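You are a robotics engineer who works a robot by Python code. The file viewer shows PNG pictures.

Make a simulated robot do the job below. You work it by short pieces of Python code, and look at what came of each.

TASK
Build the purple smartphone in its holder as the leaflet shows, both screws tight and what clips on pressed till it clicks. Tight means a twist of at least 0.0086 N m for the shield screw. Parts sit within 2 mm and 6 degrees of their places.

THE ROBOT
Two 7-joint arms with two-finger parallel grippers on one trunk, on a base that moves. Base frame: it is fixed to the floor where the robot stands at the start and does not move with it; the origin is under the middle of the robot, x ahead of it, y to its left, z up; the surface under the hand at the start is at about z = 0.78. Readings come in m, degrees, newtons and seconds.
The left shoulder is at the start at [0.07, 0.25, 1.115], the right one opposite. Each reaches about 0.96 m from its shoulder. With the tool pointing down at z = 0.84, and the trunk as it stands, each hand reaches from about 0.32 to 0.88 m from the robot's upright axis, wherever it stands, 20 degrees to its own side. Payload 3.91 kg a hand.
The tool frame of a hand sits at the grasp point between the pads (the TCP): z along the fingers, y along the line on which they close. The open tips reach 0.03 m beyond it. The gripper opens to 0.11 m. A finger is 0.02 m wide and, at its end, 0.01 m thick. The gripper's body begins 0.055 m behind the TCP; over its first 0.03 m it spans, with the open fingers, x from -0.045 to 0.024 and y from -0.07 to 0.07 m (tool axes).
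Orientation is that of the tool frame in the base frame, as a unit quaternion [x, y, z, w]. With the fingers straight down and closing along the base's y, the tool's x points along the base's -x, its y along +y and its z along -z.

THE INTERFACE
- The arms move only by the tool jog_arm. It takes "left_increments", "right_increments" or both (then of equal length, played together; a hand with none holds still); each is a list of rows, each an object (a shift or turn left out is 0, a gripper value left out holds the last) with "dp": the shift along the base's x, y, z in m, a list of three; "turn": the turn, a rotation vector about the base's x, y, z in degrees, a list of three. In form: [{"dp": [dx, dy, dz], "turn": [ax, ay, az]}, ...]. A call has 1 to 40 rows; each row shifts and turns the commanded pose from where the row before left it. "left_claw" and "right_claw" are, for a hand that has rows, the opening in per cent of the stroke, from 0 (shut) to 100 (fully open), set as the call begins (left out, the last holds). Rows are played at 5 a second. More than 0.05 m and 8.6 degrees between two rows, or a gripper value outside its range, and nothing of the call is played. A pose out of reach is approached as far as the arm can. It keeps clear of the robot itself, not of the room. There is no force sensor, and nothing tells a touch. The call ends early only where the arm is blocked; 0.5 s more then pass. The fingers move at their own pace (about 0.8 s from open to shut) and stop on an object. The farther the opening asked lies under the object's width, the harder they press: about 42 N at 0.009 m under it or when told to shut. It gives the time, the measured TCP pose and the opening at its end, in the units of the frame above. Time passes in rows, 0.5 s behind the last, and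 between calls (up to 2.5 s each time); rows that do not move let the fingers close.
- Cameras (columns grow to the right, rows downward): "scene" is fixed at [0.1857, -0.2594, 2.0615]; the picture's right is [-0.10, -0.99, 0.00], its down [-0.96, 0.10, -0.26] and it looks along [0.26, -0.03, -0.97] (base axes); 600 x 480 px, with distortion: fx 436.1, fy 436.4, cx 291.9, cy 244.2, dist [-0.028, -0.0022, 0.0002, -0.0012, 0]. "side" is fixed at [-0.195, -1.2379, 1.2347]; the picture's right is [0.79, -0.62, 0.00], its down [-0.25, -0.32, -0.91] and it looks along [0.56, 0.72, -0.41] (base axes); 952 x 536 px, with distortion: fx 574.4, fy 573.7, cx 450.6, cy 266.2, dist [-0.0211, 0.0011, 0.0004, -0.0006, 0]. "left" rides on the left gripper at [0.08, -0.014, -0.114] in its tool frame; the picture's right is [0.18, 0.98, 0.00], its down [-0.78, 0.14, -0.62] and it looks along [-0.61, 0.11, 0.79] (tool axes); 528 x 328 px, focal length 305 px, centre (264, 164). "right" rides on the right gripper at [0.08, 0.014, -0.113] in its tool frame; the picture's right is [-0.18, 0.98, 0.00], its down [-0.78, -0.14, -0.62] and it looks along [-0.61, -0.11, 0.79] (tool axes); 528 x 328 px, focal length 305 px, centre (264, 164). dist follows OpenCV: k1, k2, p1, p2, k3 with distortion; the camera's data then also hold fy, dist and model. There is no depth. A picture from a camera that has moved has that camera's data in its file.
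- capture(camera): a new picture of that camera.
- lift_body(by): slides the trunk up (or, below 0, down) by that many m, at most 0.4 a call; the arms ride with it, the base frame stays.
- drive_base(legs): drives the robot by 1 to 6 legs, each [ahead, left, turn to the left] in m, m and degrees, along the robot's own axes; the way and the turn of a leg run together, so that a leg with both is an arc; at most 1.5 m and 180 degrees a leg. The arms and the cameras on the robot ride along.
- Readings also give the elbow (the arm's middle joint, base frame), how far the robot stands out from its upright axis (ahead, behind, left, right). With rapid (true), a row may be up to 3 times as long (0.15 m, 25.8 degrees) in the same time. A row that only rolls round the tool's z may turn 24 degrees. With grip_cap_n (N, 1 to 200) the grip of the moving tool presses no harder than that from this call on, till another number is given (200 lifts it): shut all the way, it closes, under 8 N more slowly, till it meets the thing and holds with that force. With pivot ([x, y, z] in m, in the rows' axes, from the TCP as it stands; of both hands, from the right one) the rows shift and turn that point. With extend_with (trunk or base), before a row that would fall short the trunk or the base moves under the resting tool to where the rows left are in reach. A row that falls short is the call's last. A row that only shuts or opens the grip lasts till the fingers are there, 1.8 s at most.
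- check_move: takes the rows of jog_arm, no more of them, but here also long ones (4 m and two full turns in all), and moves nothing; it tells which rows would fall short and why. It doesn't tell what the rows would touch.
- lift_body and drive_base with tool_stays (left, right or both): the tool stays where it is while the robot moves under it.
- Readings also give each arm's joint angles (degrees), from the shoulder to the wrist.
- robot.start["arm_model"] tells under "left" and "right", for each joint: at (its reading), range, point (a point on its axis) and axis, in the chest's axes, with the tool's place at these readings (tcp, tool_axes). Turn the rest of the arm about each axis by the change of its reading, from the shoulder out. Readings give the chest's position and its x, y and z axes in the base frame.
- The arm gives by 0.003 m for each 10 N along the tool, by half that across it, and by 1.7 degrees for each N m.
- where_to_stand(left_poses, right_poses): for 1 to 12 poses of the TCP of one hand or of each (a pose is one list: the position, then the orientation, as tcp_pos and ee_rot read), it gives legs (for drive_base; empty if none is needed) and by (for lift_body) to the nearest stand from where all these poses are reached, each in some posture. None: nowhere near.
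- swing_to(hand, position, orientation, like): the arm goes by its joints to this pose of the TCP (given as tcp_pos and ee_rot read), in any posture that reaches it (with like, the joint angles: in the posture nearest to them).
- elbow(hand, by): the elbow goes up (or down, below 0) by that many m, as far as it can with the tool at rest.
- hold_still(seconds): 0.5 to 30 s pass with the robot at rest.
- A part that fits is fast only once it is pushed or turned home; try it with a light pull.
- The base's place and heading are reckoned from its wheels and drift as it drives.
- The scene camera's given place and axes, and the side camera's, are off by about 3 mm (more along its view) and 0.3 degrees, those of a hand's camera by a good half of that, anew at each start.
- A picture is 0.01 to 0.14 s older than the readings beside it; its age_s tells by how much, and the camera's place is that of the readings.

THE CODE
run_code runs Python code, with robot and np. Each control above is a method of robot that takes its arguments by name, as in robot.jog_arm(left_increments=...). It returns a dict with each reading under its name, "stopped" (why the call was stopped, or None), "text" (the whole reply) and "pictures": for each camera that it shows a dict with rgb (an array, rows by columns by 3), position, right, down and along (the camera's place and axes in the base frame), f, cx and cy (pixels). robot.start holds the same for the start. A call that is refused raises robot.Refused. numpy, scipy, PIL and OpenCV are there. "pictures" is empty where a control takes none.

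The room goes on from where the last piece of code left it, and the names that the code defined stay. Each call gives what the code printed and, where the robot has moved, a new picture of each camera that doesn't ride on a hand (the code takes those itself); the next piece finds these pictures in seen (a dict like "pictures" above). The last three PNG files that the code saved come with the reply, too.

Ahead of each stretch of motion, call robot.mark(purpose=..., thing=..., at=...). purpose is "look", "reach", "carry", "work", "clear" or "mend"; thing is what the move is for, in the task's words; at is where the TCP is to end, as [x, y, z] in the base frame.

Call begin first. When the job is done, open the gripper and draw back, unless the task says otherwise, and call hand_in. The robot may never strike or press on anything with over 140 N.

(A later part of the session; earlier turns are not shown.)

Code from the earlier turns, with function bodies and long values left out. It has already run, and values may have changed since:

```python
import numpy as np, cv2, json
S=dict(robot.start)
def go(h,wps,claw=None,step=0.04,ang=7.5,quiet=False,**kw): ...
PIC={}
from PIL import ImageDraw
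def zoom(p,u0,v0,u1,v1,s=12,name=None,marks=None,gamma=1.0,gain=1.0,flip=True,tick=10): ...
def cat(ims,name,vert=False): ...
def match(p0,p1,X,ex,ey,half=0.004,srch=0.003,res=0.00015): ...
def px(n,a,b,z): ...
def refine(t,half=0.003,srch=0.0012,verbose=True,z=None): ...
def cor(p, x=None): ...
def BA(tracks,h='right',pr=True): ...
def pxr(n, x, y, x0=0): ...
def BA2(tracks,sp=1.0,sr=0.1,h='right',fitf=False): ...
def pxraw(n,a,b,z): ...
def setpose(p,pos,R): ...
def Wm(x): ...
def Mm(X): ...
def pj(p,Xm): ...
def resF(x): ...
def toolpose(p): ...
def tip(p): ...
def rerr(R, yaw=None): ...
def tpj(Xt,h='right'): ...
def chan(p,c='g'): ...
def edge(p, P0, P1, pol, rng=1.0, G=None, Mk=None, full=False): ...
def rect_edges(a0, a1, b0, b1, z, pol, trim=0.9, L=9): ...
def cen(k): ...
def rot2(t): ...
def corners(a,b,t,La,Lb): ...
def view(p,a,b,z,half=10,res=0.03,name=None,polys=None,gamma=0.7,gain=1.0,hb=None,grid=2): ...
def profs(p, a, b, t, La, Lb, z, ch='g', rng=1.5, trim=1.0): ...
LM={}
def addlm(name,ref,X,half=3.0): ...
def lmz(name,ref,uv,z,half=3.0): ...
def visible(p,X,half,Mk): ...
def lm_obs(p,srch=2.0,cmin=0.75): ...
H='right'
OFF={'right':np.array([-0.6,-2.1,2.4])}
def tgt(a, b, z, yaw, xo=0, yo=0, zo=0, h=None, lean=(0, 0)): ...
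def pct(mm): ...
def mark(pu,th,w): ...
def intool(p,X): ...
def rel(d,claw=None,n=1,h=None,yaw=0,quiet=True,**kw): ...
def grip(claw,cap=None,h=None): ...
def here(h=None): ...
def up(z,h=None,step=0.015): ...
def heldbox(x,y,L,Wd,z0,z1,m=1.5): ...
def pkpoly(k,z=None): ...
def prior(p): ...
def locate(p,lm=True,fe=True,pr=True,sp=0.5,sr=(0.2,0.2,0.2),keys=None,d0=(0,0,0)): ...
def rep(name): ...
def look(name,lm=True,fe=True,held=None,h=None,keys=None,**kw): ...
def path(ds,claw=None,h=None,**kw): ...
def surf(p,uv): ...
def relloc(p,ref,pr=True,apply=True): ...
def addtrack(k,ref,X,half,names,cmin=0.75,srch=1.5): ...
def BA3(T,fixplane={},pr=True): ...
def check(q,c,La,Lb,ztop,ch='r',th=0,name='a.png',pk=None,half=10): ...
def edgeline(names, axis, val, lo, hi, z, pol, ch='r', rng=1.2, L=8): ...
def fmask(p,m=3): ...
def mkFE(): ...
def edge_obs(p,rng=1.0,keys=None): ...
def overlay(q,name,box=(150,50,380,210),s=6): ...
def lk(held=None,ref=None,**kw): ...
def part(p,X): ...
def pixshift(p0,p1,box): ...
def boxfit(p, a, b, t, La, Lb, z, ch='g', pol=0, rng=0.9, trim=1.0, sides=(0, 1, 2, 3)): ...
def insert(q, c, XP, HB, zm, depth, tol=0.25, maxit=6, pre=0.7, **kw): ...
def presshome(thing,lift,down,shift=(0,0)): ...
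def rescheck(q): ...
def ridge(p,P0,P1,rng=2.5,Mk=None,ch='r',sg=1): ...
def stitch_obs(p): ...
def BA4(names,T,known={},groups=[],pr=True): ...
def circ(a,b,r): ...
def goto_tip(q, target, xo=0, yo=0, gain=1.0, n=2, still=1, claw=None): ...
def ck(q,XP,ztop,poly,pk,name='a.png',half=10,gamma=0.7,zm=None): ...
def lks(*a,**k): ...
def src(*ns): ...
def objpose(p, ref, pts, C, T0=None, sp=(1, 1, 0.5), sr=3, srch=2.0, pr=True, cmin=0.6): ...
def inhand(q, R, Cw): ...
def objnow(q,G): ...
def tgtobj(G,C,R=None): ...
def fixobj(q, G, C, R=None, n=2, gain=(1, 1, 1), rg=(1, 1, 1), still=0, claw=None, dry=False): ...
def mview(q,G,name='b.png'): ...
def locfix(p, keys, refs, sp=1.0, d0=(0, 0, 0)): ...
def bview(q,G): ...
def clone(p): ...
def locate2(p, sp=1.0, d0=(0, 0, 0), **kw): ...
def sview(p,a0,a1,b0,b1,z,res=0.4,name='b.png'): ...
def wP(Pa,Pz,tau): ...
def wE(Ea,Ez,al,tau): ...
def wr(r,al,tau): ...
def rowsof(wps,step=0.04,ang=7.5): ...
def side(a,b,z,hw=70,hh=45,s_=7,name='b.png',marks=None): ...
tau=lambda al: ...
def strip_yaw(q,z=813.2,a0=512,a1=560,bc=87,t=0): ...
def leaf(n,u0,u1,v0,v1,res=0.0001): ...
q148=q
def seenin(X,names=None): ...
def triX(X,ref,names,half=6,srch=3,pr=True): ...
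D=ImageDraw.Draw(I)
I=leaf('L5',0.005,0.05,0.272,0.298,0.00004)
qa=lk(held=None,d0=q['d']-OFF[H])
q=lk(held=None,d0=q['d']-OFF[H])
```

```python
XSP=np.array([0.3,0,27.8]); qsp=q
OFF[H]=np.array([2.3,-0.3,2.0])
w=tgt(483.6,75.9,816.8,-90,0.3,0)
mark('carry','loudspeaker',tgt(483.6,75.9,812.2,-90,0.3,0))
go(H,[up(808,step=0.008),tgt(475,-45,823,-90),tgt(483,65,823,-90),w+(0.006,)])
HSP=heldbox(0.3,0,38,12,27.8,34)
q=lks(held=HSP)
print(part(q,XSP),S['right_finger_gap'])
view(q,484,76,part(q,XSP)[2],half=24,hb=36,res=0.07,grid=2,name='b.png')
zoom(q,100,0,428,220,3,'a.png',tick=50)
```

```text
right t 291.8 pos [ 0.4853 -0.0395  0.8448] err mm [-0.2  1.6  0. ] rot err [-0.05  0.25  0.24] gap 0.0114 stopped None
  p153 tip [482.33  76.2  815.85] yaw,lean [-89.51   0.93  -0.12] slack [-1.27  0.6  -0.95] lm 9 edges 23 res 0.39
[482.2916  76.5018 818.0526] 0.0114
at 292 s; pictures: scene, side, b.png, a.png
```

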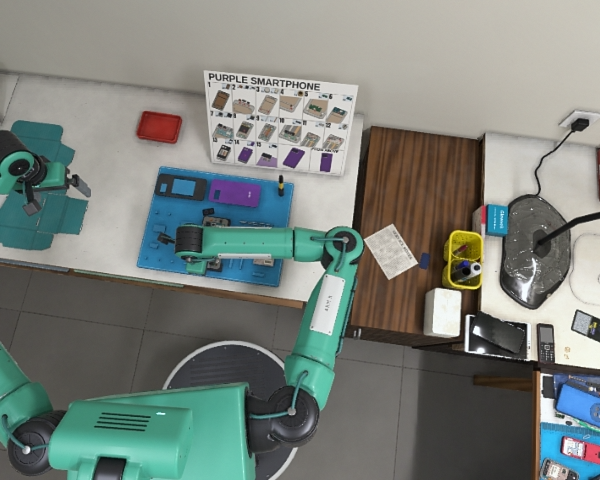

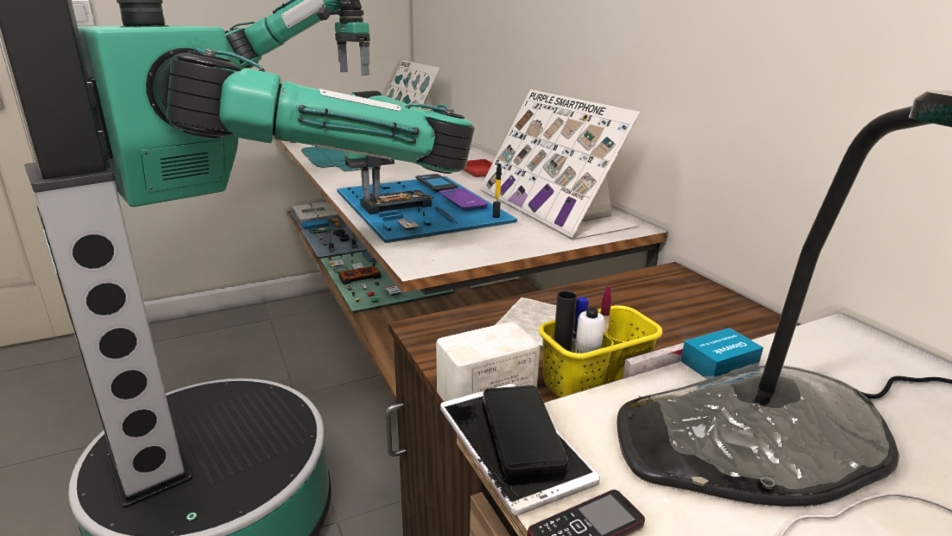

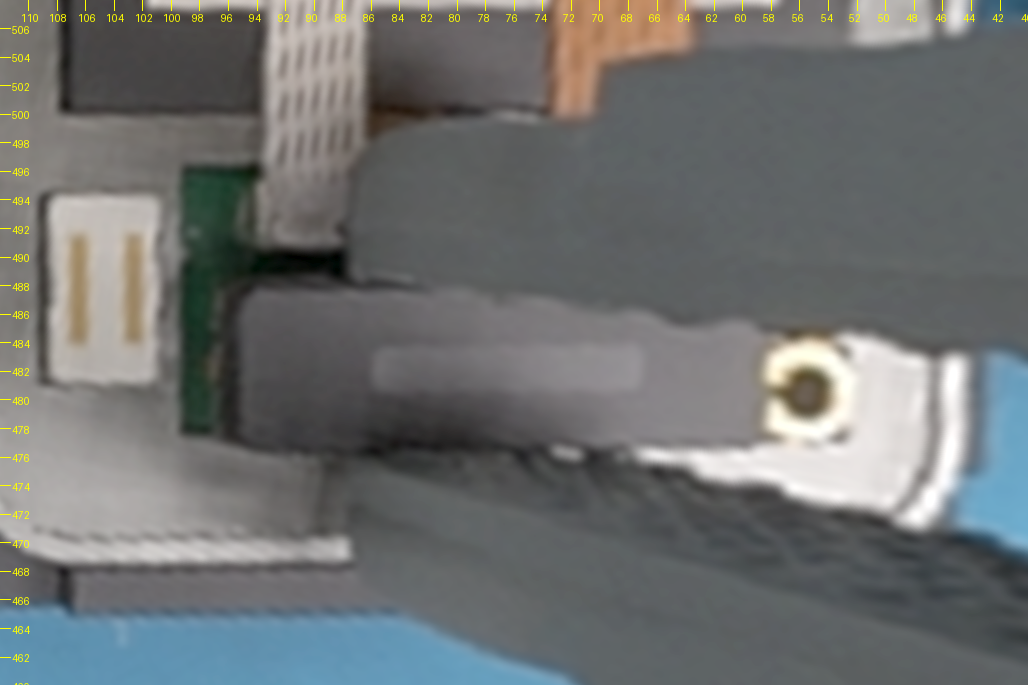

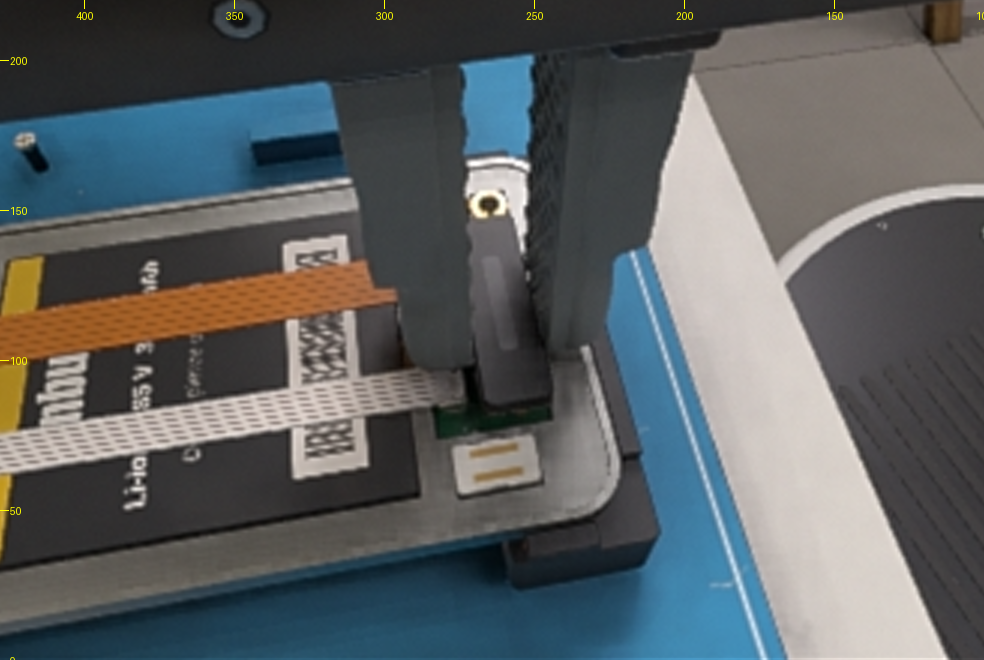

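```python
goto_tip(q,[483.6,75.9,814.6],0.3,0,n=2)
q=lks(held=HSP,d0=q['d']-OFF[H])
print(part(q,XSP),S['right_finger_gap'],[k for k,*_ in q['lo']])
view(q,484,76,part(q,XSP)[2],half=24,hb=36,res=0.07,grid=2,name='b.png')
```

```text
p154 tip [483.25  75.72 815.01] yaw,lean [-89.82  -0.16  -0.68] slack [-1.63  0.72 -0.54] lm 11 edges 38 res 0.32
[483.2518  76.0497 817.2067] 0.0114 ['bossR', 'bossL', 'scr4', 'kb1', 'kb2', 'kli', 'kb4_9', 'scrA_9', 'kb1_9', 'kb2_9', 'kli_9']
at 293 s; pictures: scene, side, b.png
```

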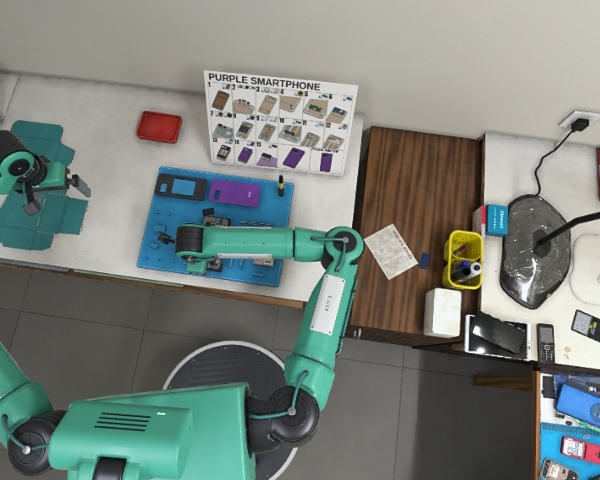

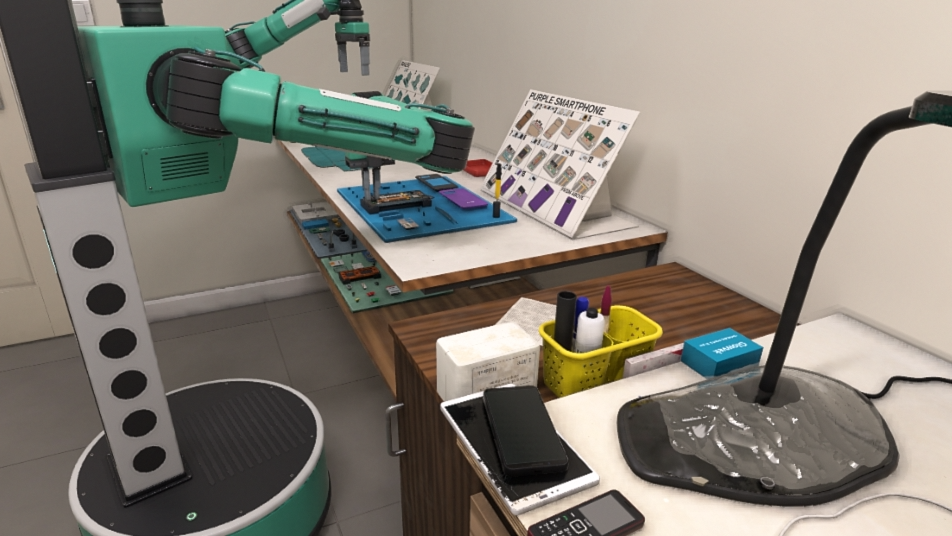

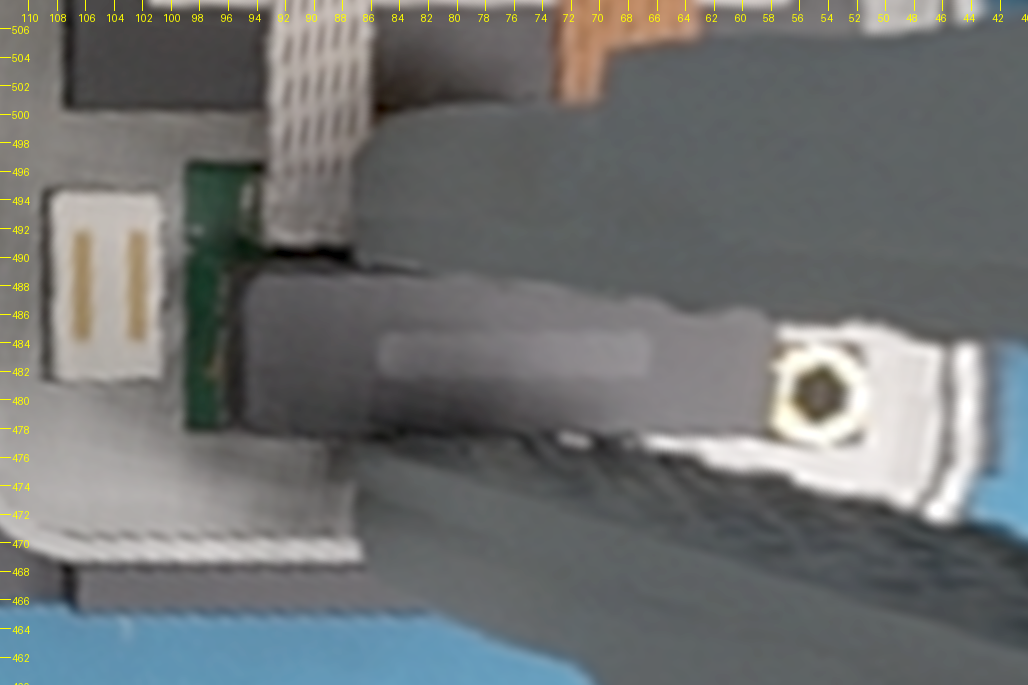

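```python
q154=q
path([(0.3,0,-1.1),(0.1,0,-1.1),(0,0,-1.0),(0,0,0)])
q=lks(held=HSP,d0=q['d']-OFF[H])
print(part(q,XSP),S['right_finger_gap'])
cat([view(p,484,76,part(p,XSP)[2],half=16,hb=36,res=0.07,grid=2) for p in (q154,q)],'b.png',vert=True)
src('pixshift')
```

```text
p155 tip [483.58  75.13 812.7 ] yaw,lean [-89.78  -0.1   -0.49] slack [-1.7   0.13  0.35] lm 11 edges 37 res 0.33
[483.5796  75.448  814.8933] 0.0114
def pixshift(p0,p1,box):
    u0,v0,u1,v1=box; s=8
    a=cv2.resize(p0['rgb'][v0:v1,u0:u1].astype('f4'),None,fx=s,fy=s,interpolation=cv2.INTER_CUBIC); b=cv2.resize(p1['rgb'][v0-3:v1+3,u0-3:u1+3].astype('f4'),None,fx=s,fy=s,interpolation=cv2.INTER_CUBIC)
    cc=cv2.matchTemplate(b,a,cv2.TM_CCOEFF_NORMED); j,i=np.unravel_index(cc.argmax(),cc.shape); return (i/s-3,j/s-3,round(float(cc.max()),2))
at 295 s; pictures: scene, side, b.png
```

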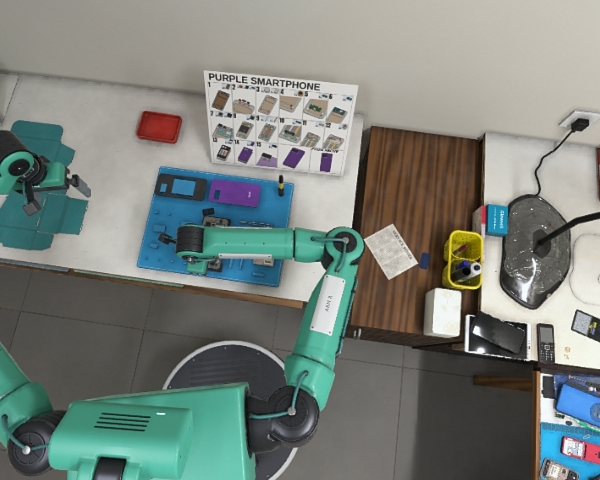

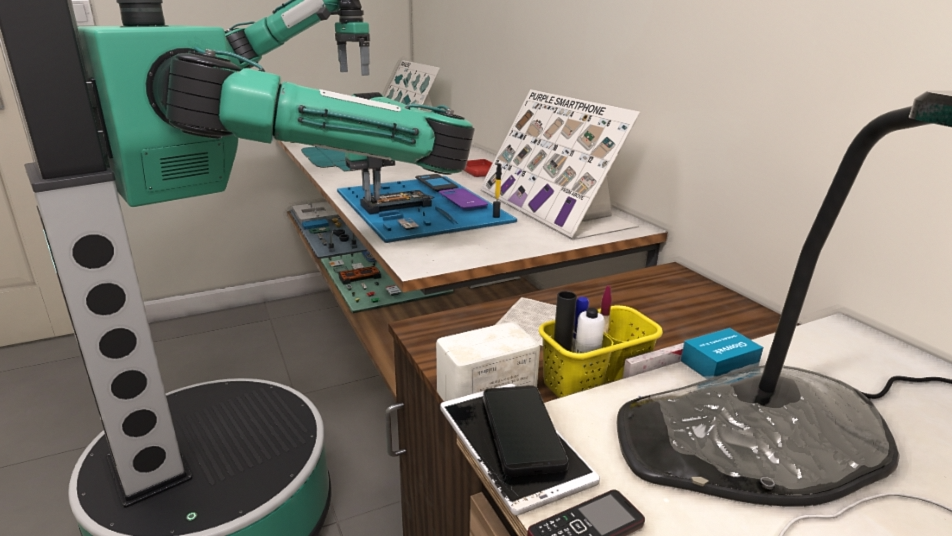

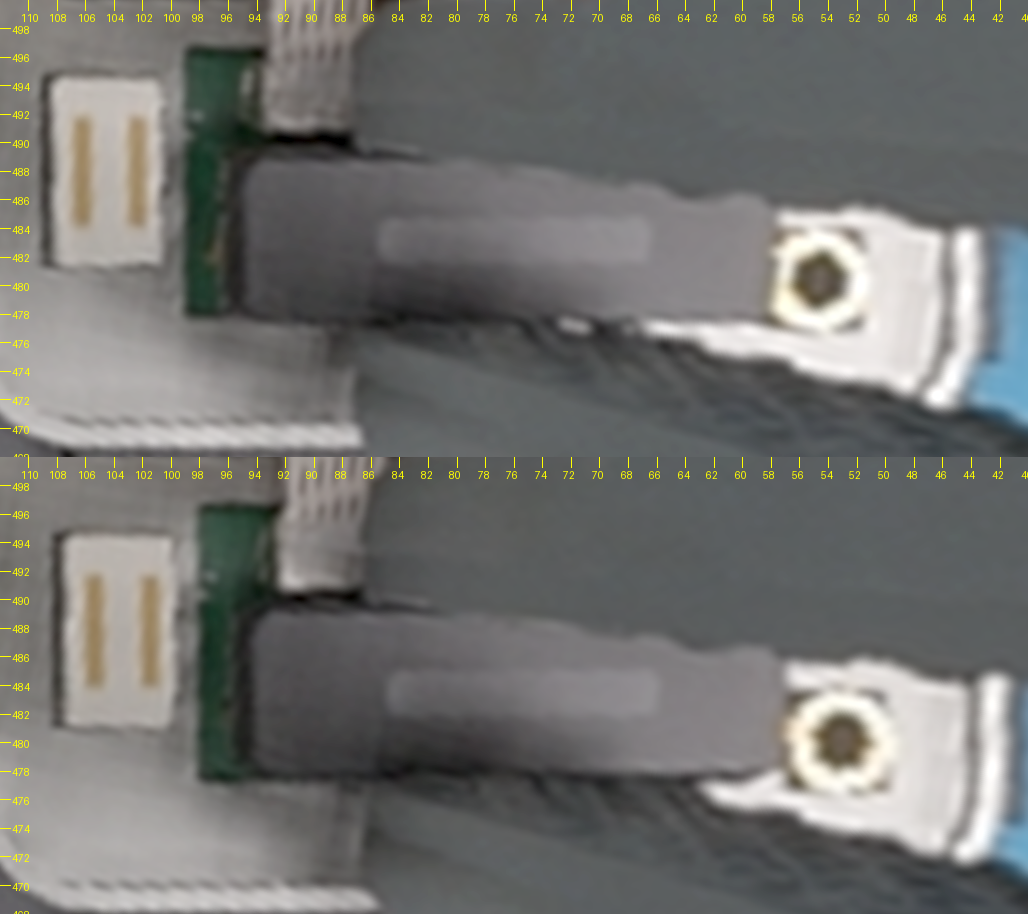

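```python
q155=q
mark('work','loudspeaker',tgt(483.6,75.9,812.0,-90,0.3,0))
path([(0,0.3,-1.0),(0,0.2,-1.0),(0,0,0)])
q=lks(held=HSP,d0=q['d']-OFF[H]+[0,0,1.2],sp=1.0)
print(part(q,XSP),S['right_finger_gap'])
uv=tpj([[0.3,0,27.8]],H)[0]; print(uv)
print(pixshift(q154,q,(254,100,268,138)),pixshift(q154,q155,(254,100,268,138)))
cat([view(p,484,76,part(p,XSP)[2],half=16,hb=36,res=0.07,grid=2) for p in (q155,q)],'b.png',vert=True)
```

```text
p156 tip [483.24  75.42 812.2 ] yaw,lean [-89.82  -0.14  -0.6 ] slack [-2.03 -0.08  1.86] lm 10 edges 38 res 0.24
[483.2425  75.7409 814.3991] 0.0114
[261.576  119.5224]
(np.float64(0.125), np.float64(1.75), 0.97) (np.float64(0.875), np.float64(-0.5), 0.94)
at 296 s; pictures: scene, side, b.png
```

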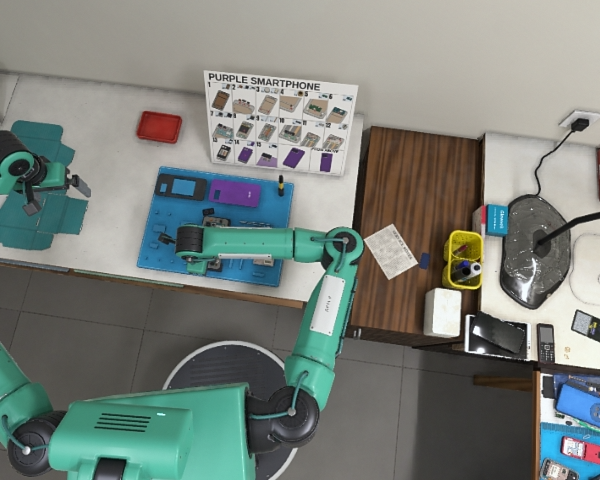

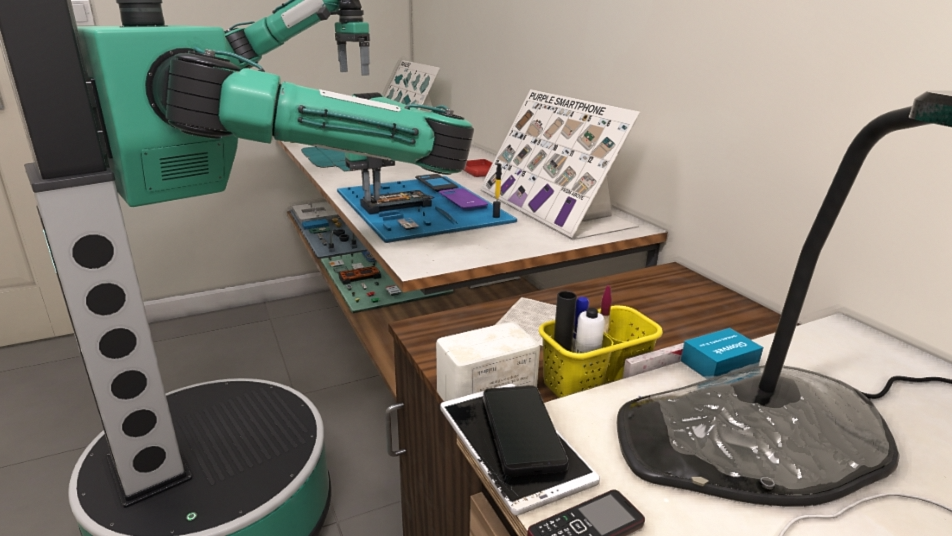

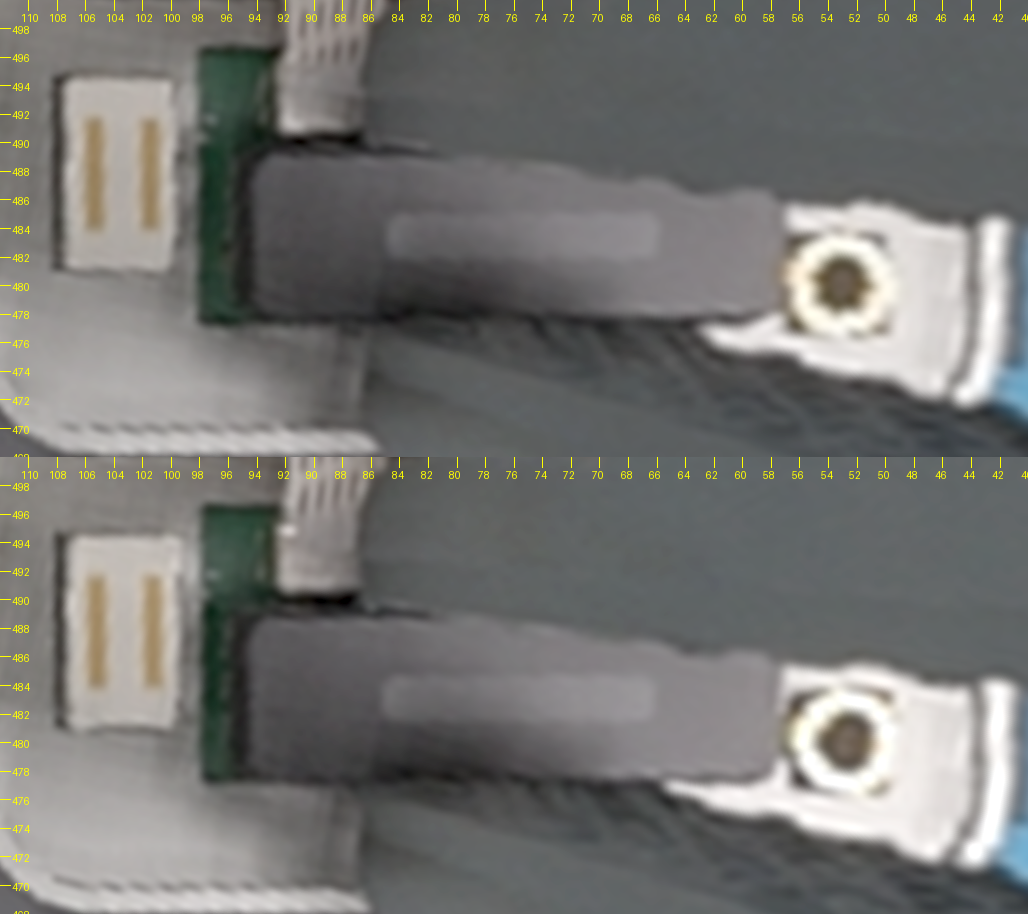

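```python
q156=q
path([(0,0,1.0),(0,0,1.0)])
grip(pct(16.5),30)
qa=lk(held=HSP,d0=q['d']-OFF[H]-[0,0,1.8],sp=1.0)
path([(0,0,2.5),(0,0,2.0)])
path([(0,0,0.0),(0,0,0),(0,0,0)],claw=0)
q=lk(held=HSP,d0=(-1.5,0,-0.2),sp=1.0)
print(S['right_finger_gap'])
cat([view(p,484,76,814.4,half=16,hb=36,res=0.07,grid=2) for p in (qa,q)],'b.png',vert=True)
```

```text
gap 0.0162 t 297.1
  p157 tip [483.47  75.75 812.24] yaw,lean [-89.83  -0.21  -0.79] slack [-1.81  0.25 -0.1 ] lm 11 edges 39 res 0.26
  p158 tip [483.71  75.79 816.34] yaw,lean [-89.78  -0.24  -0.81] slack [-1.56  0.29 -0.51] lm 12 edges 40 res 0.24
0.0
at 300 s; pictures: scene, side, b.png
```

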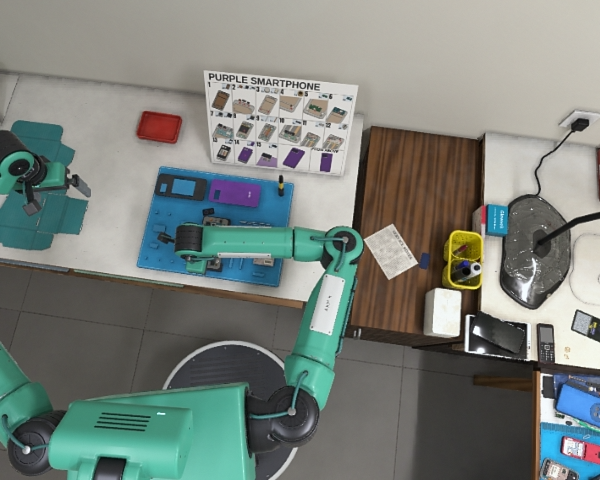

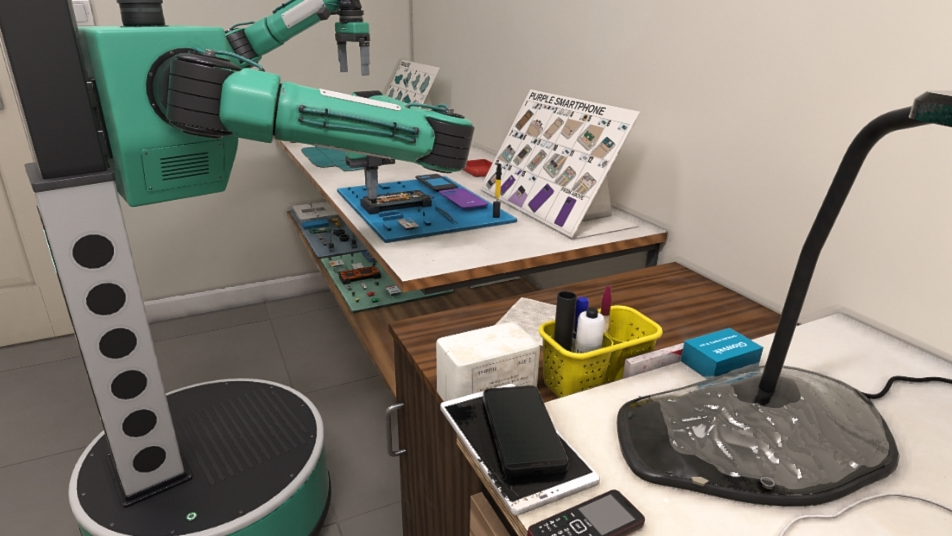

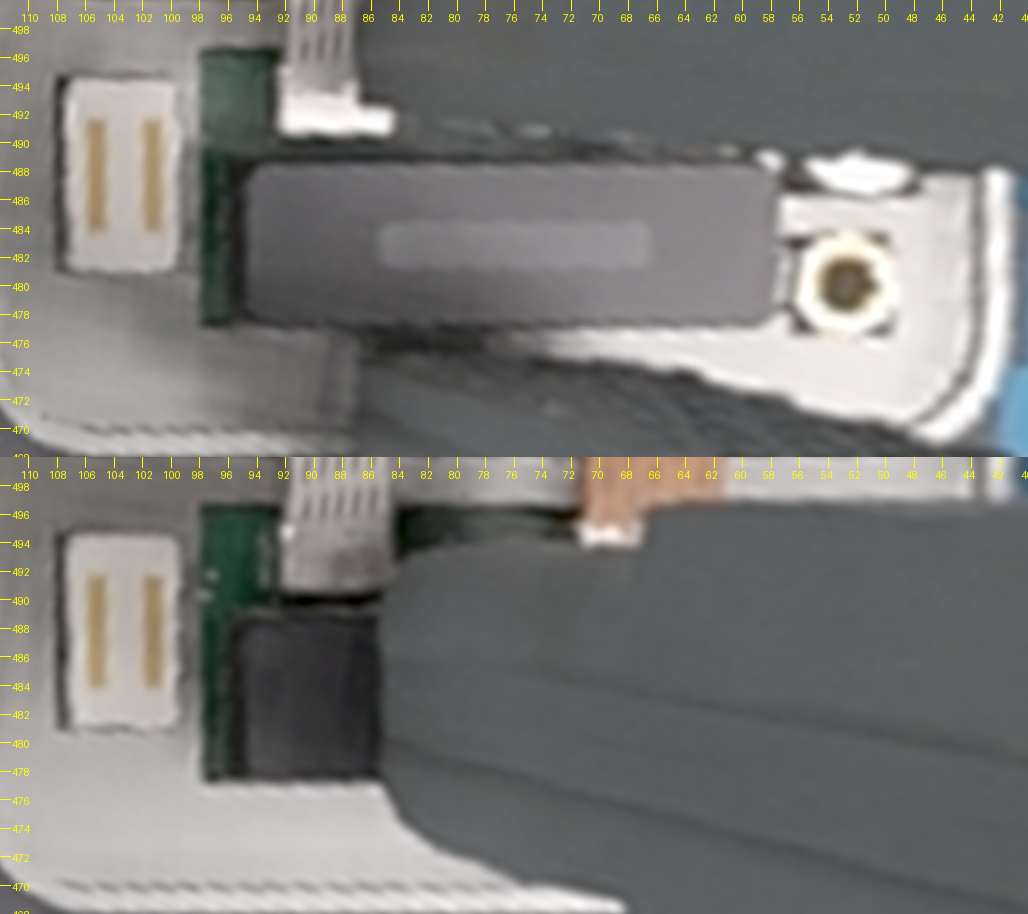

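```python
q158=q
path([(-0.3,0,-1.4),(-0.2,0,-1.2),(0,0,-1.2),(0,0,-1.2),(0,0,-1.3),(0,0,0)])
q=lks(held=HSP,d0=(-1.8,0,3.5),sp=1.0)
cat([view(p,484,76,814.4,half=16,hb=36,res=0.07,grid=2) for p in (q158,q)],'b.png',vert=True)
```

```text
p159 tip [483.5   76.28 814.29] yaw,lean [-89.79  -0.17  -0.65] slack [-1.28  0.77  3.75] lm 12 edges 41 res 0.23
at 301 s; pictures: scene, side, b.png
```

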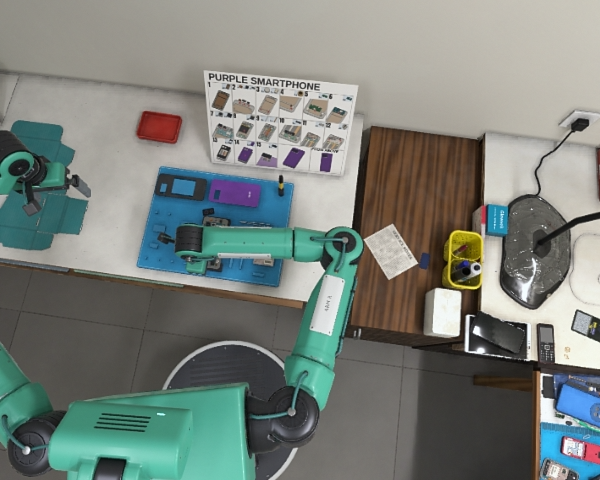

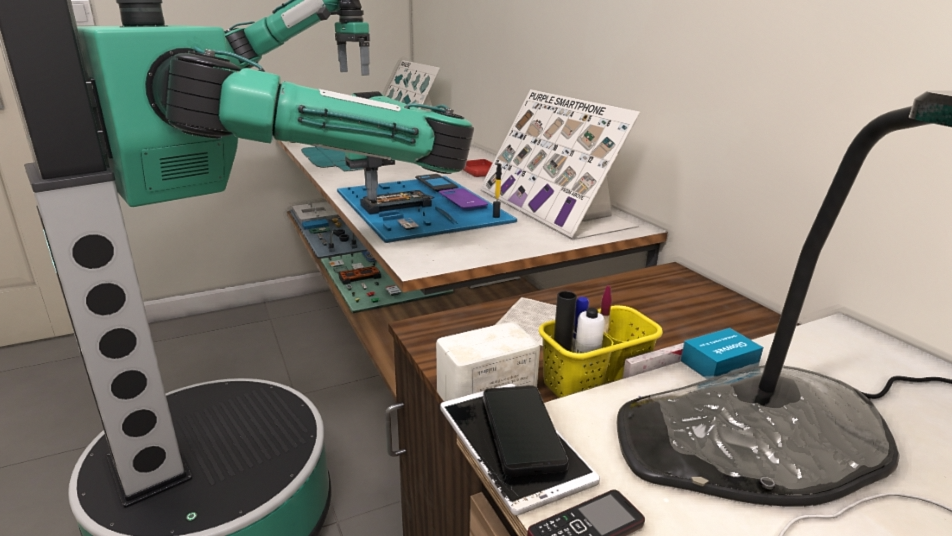

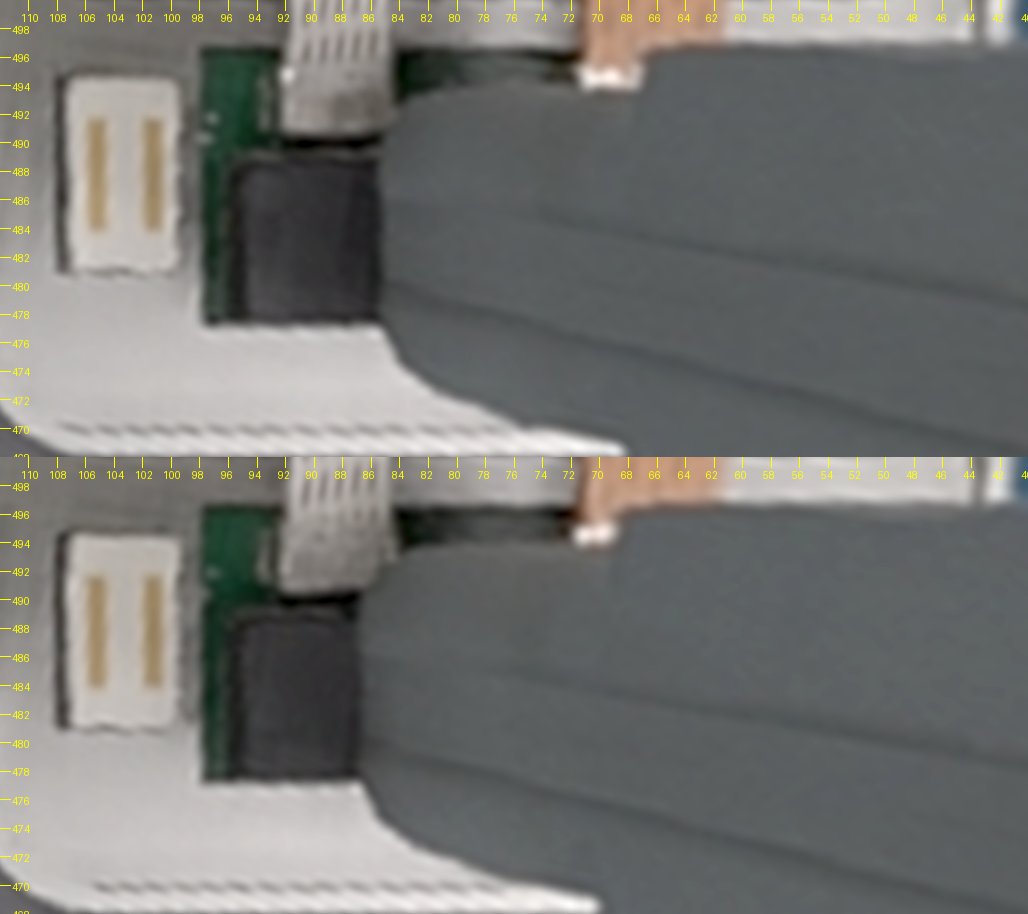

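```python
for k in ('kusb','kr1','kusb_9','kr1_9'): LM.pop(k,None)
print({k:(v[0].round(1).tolist(),v[1]) for k,v in LM.items()})
print(seenin((517,-84,798)))
view(PIC['p149'],517.5,-84,797.9,half=21,hb=35,res=0.06,grid=2,name='a.png',gamma=0.9)
view(PIC['p107'],517.5,-84,797.9,half=21,hb=35,res=0.06,grid=2,name='b.png',gamma=0.9)
leaf('L3',0.272,0.41,0.118,0.212,0.00011).save('c.png')
```

```text
{'sh1': ([527.6, -108.1, 797.9], 'M4'), 'sh2': ([508.7, -60.2, 798.0], 'M4'), 'scr2': ([553.6, -58.8, 788.9], 'M2'), 'scr3': ([569.6, -22.4, 788.9], 'M2'), 'lens1': ([641.6, 115.2, 790.8], 'M2'), 'lens2': ([646.7, 100.4, 790.8], 'M2'), 'lark': ([712.0, -8.6, 800.5], 'M3'), 'bar1': ([515.2, -104.2, 797.9], 'M4'), 'bar2': ([515.2, -88.1, 797.8], 'M4'), 'bossR': ([599.7, 52.0, 812.3], 'M2'), 'bossL': ([580.8, 99.8, 812.3], 'M2'), 'scr4': ([450.5, 122.5, 788.9], 'N1'), 'post1': ([473.6, 226.7, 796.3], 'N3'), 'post2': ([474.5, 185.6, 794.9], 'N3'), 'sA': ([723.5, -76.8, 788.9], 'p87'), 'tw1': ([628.7, -110.0, 788.9], 'p87'), 'tw2': ([619.0, -110.0, 788.9], 'p87'), 'sB': ([693.0, -46.0, 788.9], 'p87'), 'kc1': ([493.1, 86.9, 809.5], 'p105'), 'kb1': ([508.3, 98.5, 811.4], 'p105'), 'kb2': ([519.5, 98.4, 811.4], 'p105'), 'kli': ([545.1, 94.9, 811.3], 'p105'), 'kmic': ([479.7, 50.0, 810.7], 'p105'), 'kvib': ([491.3, 49.1, 810.7], 'p105'), 'kmic_9': ([479.9, 50.1, 810.4], 'p109'), 'kvib_9': ([491.6, 49.3, 810.3], 'p109'), 'kb3b_9': ([508.3, 53.4, 811.5], 'p109'), 'kb4_9': ([519.4, 53.4, 811.5], 'p109'), 'kr2_9': ([482.0, 64.0, 808.8], 'p109'), 'scrA_9': ([579.4, 5.2, 797.5], 'p109'), 'kc1_9': ([493.1, 86.9, 809.6], 'p104'), 'kb1_9': ([508.3, 98.5, 811.4], 'p104'), 'kb2_9': ([519.5, 98.4, 811.4], 'p104'), 'kli_9': ([545.1, 94.9, 811.3], 'p104'), 'kmc1_9': ([577.7, 87.1, 809.4], 'p104'), 'scrA_18':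 ([578.3, 5.5, 797.5], 'p119'), 'scrB_18': ([578.5, -26.4, 797.5], 'p119'), 'blk_18': ([568.2, -73.3, 794.8], 'p119'), 'pA': ([510.7, 185.5, 796.1], 'p123'), 'pB': ([509.4, 146.6, 796.1], 'p123'), 'pM1': ([559.0, 228.0, 796.1], 'p123'), 'pM2': ([559.0, 262.0, 796.1], 'p123')}
['M4', 'M4b', 's1', 's2', 'e3', 'p1', 'p2', 'p3', 'p4', 'p5', 'p6', 'p7', 'p8', 'p9', 'p10', 'p11', 'p48', 'p49', 'p50', 'p51', 'p52', 'p105', 'p106', 'p107', 'p108', 'p119', 'p120', 'p121', 'p122', 'p149', 'p150', 'p151', 'p152']
at 301 s; pictures: a.png, b.png, c.png
```

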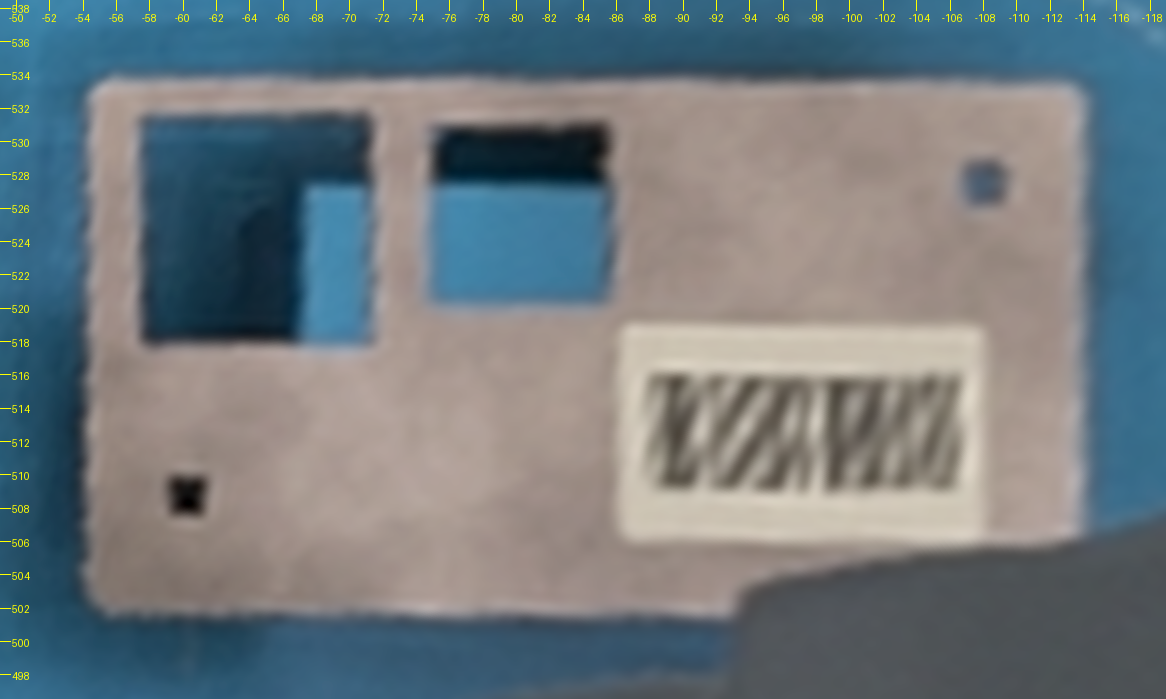

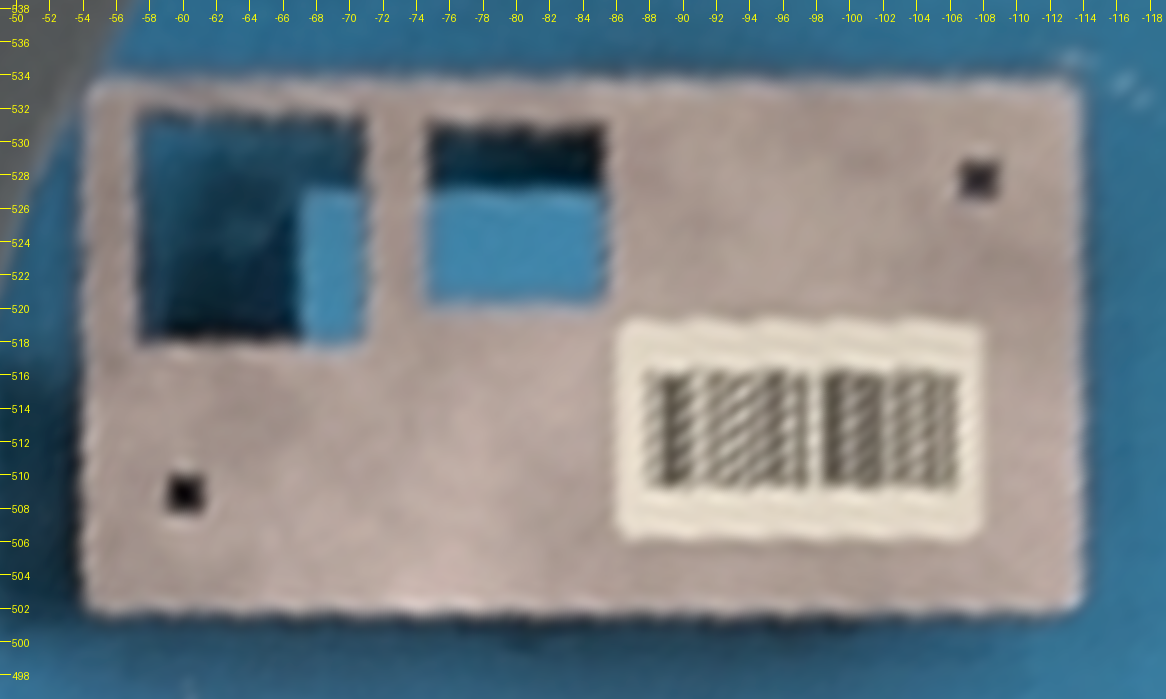

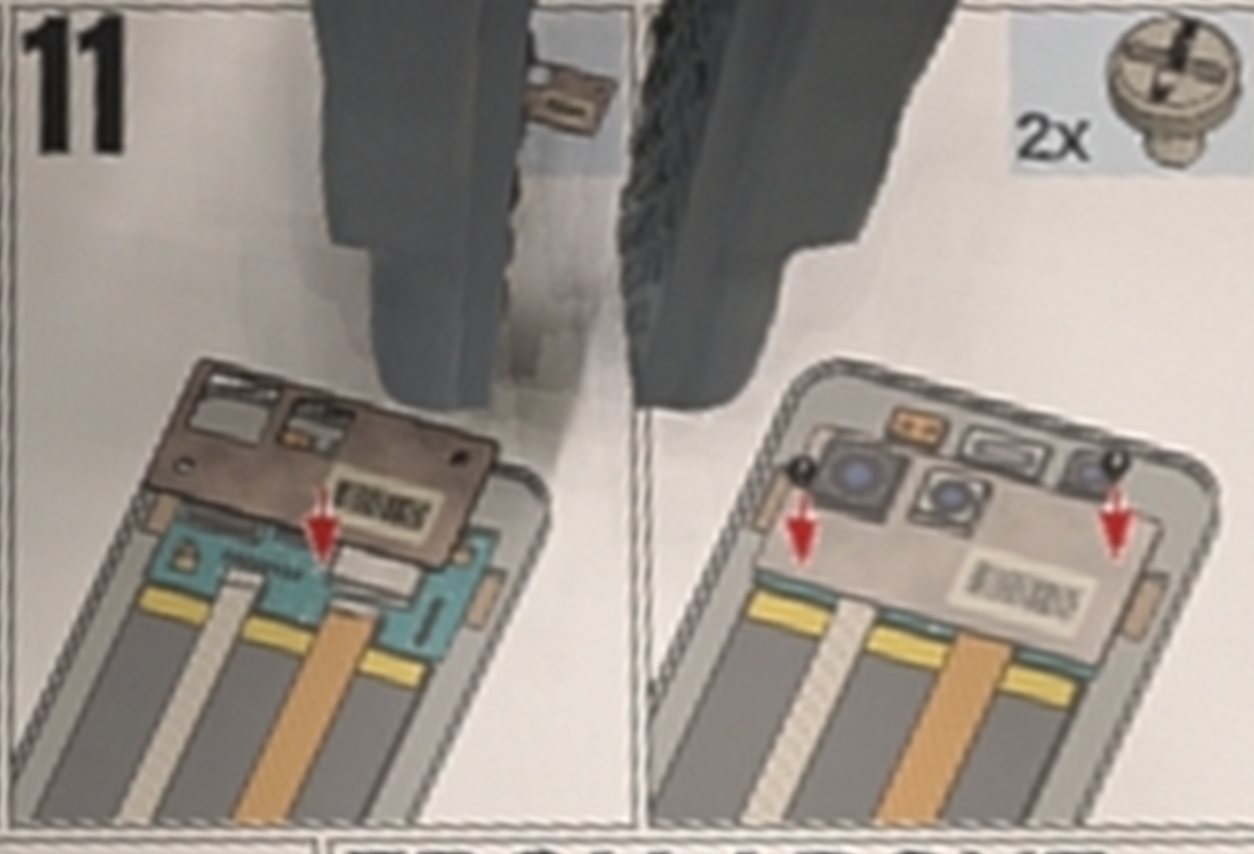

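```python
ns=[n for n in seenin((597,88,814)) if n[0]=='p' and int(n[1:])>=88]; print(ns)
for n in ns: print(n,Mm(PIC[n]['position']).round(0),len(PIC[n].get('lo',[])),len(PIC[n].get('eo',[])),end=' | ')
```

```text
['p90', 'p91', 'p92', 'p93', 'p94', 'p99', 'p100', 'p101', 'p102', 'p103', 'p104', 'p113', 'p114', 'p115', 'p116', 'p117', 'p118', 'p119', 'p122', 'p130', 'p131', 'p136', 'p137', 'p138', 'p139', 'p140', 'p141', 'p143', 'p144', 'p145', 'p146', 'p147', 'p148', 'p153', 'p154', 'p155', 'p156', 'p157', 'p158', 'p159']
p90 [614. 158. 958.] 3 98 | p91 [615. 157. 957.] 3 94 | p92 [615. 157. 956.] 3 96 | p93 [614. 157. 954.] 3 92 | p94 [613. 158. 954.] 3 85 | p99 [552. 159. 955.] 3 54 | p100 [552. 157. 954.] 3 54 | p101 [552. 157. 953.] 3 54 | p102 [552. 158. 952.] 3 54 | p103 [553. 156. 953.] 3 53 | p104 [552. 156. 954.] 4 54 | p113 [551. 146. 956.] 15 48 | p114 [551. 145. 953.] 16 49 | p115 [550. 145. 954.] 15 48 | p116 [551. 146. 954.] 17 47 | p117 [550. 146. 954.] 17 47 | p118 [550. 145. 960.] 17 35 | p119 [631. -24. 936.] 13 29 | p122 [632. -24. 955.] 18 37 | p130 [530. 182. 990.] 6 32 | p131 [541. 181. 934.] 5 21 | p136 [549. 159. 961.] 12 54 | p137 [550. 160. 954.] 13 55 | p138 [550. 160. 954.] 13 55 | p139 [550. 160. 953.] 13 54 | p140 [550. 159. 953.] 13 53 | p141 [550. 159. 953.] 13 53 | p143 [551. 187. 955.] 7 26 | p144 [551. 183. 955.] 9 28 | p145 [551. 180. 955.] 9 35 | p146 [551. 167. 957.] 11 53 | p147 [551. 167. 954.] 10 52 | p148 [537. 142. 977.] 16 38 | p153 [495. 156. 959.] 9 23 | p154 [499. 157. 957.] 11 38 | p155 [499. 156. 955.] 11 37 | p156 [499. 156. 955.] 10 38 | p157 [500. 157. 955.] 11 39 | p158 [500. 157. 959.] 12 40 | p159 [499. 157. 957.] 12 41 |
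at 301 s; pictures: none, as the robot has not moved
```

```python
NS=['p104','p118','p119','p122','p130','p131','p146','p148','p159']
XB1=triX((597,95.9,814.4),'p104',NS,half=4,srch=1.5)
XB2=triX((597.3,80.1,813.9),'p148',NS,half=3,srch=1.5)
XBL=triX((580.85,99.85,812.3),'p148',NS,half=2.0,srch=1.5)
XBR=triX((599.8,52.0,812.3),'p148',NS,half=2.0,srch=1.5)
ims=[]
for n in ('p104','p122','p130','p148'):
    ims.append(view(PIC[n],597.5,88,814.2,half=10,hb=17,res=0.06,grid=2,gamma=0.6,polys=[corners(596.9,95.8,0,13.8,13.9),corners(597.8,79.95,0,10.8,10.8)]))
cat([cat(ims[:2],'a.png'),cat(ims[2:],'a.png')],'a.png',vert=True)
```

```text
[597.06  95.86 814.47] [('p118', 0.94), ('p119', 0.77), ('p122', 0.93), ('p130', 0.96), ('p131', 0.96), ('p146', 0.95), ('p148', 0.94), ('p159', 0.97)] [0.09, 0.65, 0.31, 0.1, 0.17, 0.17, 0.14, 0.13, 0.38]
[597.29  80.55 814.46] [('p104', 0.97), ('p118', 0.99), ('p119', 0.97), ('p122', 0.98), ('p130', 0.97), ('p131', 0.99), ('p146', 0.82), ('p159', 0.98)] [0.3, 0.41, 0.79, 0.02, 0.04, 0.06, 0.09, 0.36, 0.3]
[580.85  99.89 812.2 ] [('p104', 0.89), ('p118', 0.95), ('p119', 0.94), ('p122', 0.92), ('p130', 0.97), ('p131', 0.98), ('p146', 0.94), ('p159', 0.97)] [0.07, 0.04, 0.54, 0.17, 0.14, 0.18, 0.23, 0.15, 0.33]
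[599.88  51.97 812.21] [('p104', 0.97), ('p119', 0.96), ('p122', 0.95), ('p130', 0.95), ('p131', 0.93), ('p159', 0.96)] [0.06, 0.1, 0.06, 0.05, 0.17, 0.2, 0.46]
at 301 s; pictures: a.png
```

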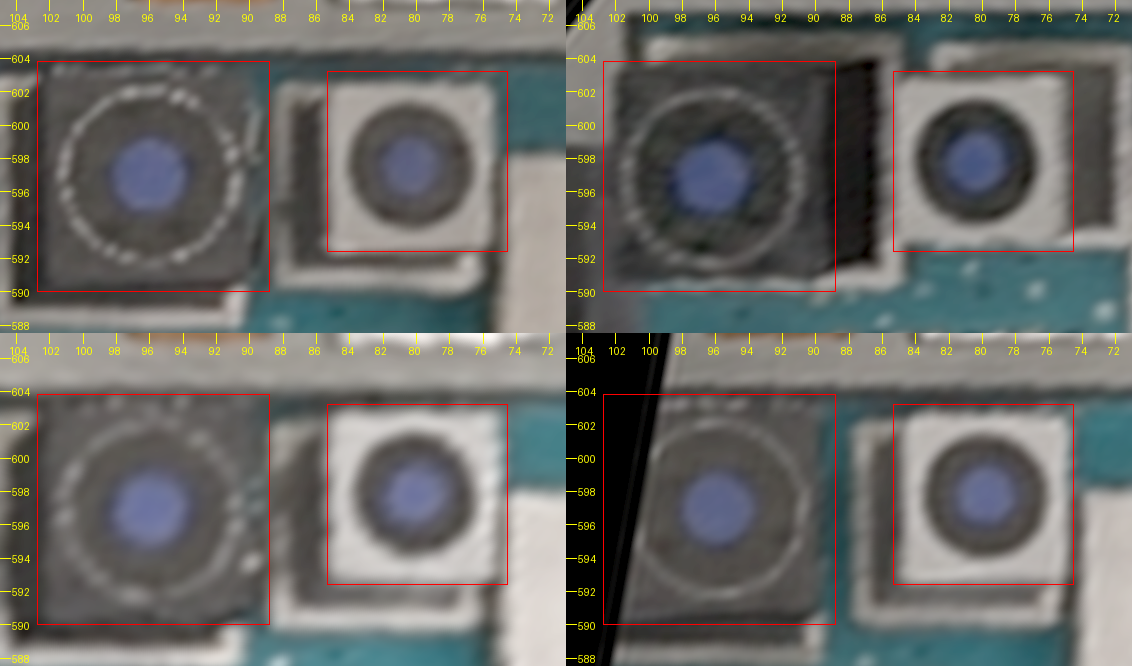

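```python
mark('clear','loudspeaker',tgt(483.5,76,824,-90))
go(H,[up(826,step=0.008)])
OFF[H]=np.array([3.0,-0.2,1.3])
w=tgt(517.7,-84.1,803,0)
mark('reach','metal shield',tgt(517.7,-84.1,795.7,0))
go(H,[tgt(492,30,834,-65),tgt(515,-76,822,0),w+(0.01,)],claw=pct(67),ang=8.4)
q=lks(held=None)
view(q,517.5,-84,797.9,half=25,hb=48,res=0.085,grid=2,name='b.png',gamma=0.9); print(S['right_finger_gap'])
zoom(q,0,0,528,328,2,'a.png',tick=50)
```

```text
right t 302.1 pos [ 0.4863 -0.0413  0.8549] err mm [-0.3  0.2  0.9] rot err [-0.26  0.52  0.24] gap 0.0 stopped None
right t 305.3 pos [ 0.4799 -0.2045  0.832 ] err mm [ 0.1 -0.2  0.3] rot err [-0.11  0.01  0.02] gap 0.0662 stopped None
  p160 tip [516.78 -83.77 802.94] yaw,lean [0.   0.15 0.02] slack [-0.92  0.33 -0.06] lm 5 edges 11 res 0.24
0.0662
at 306 s; pictures: scene, side, b.png, a.png
```

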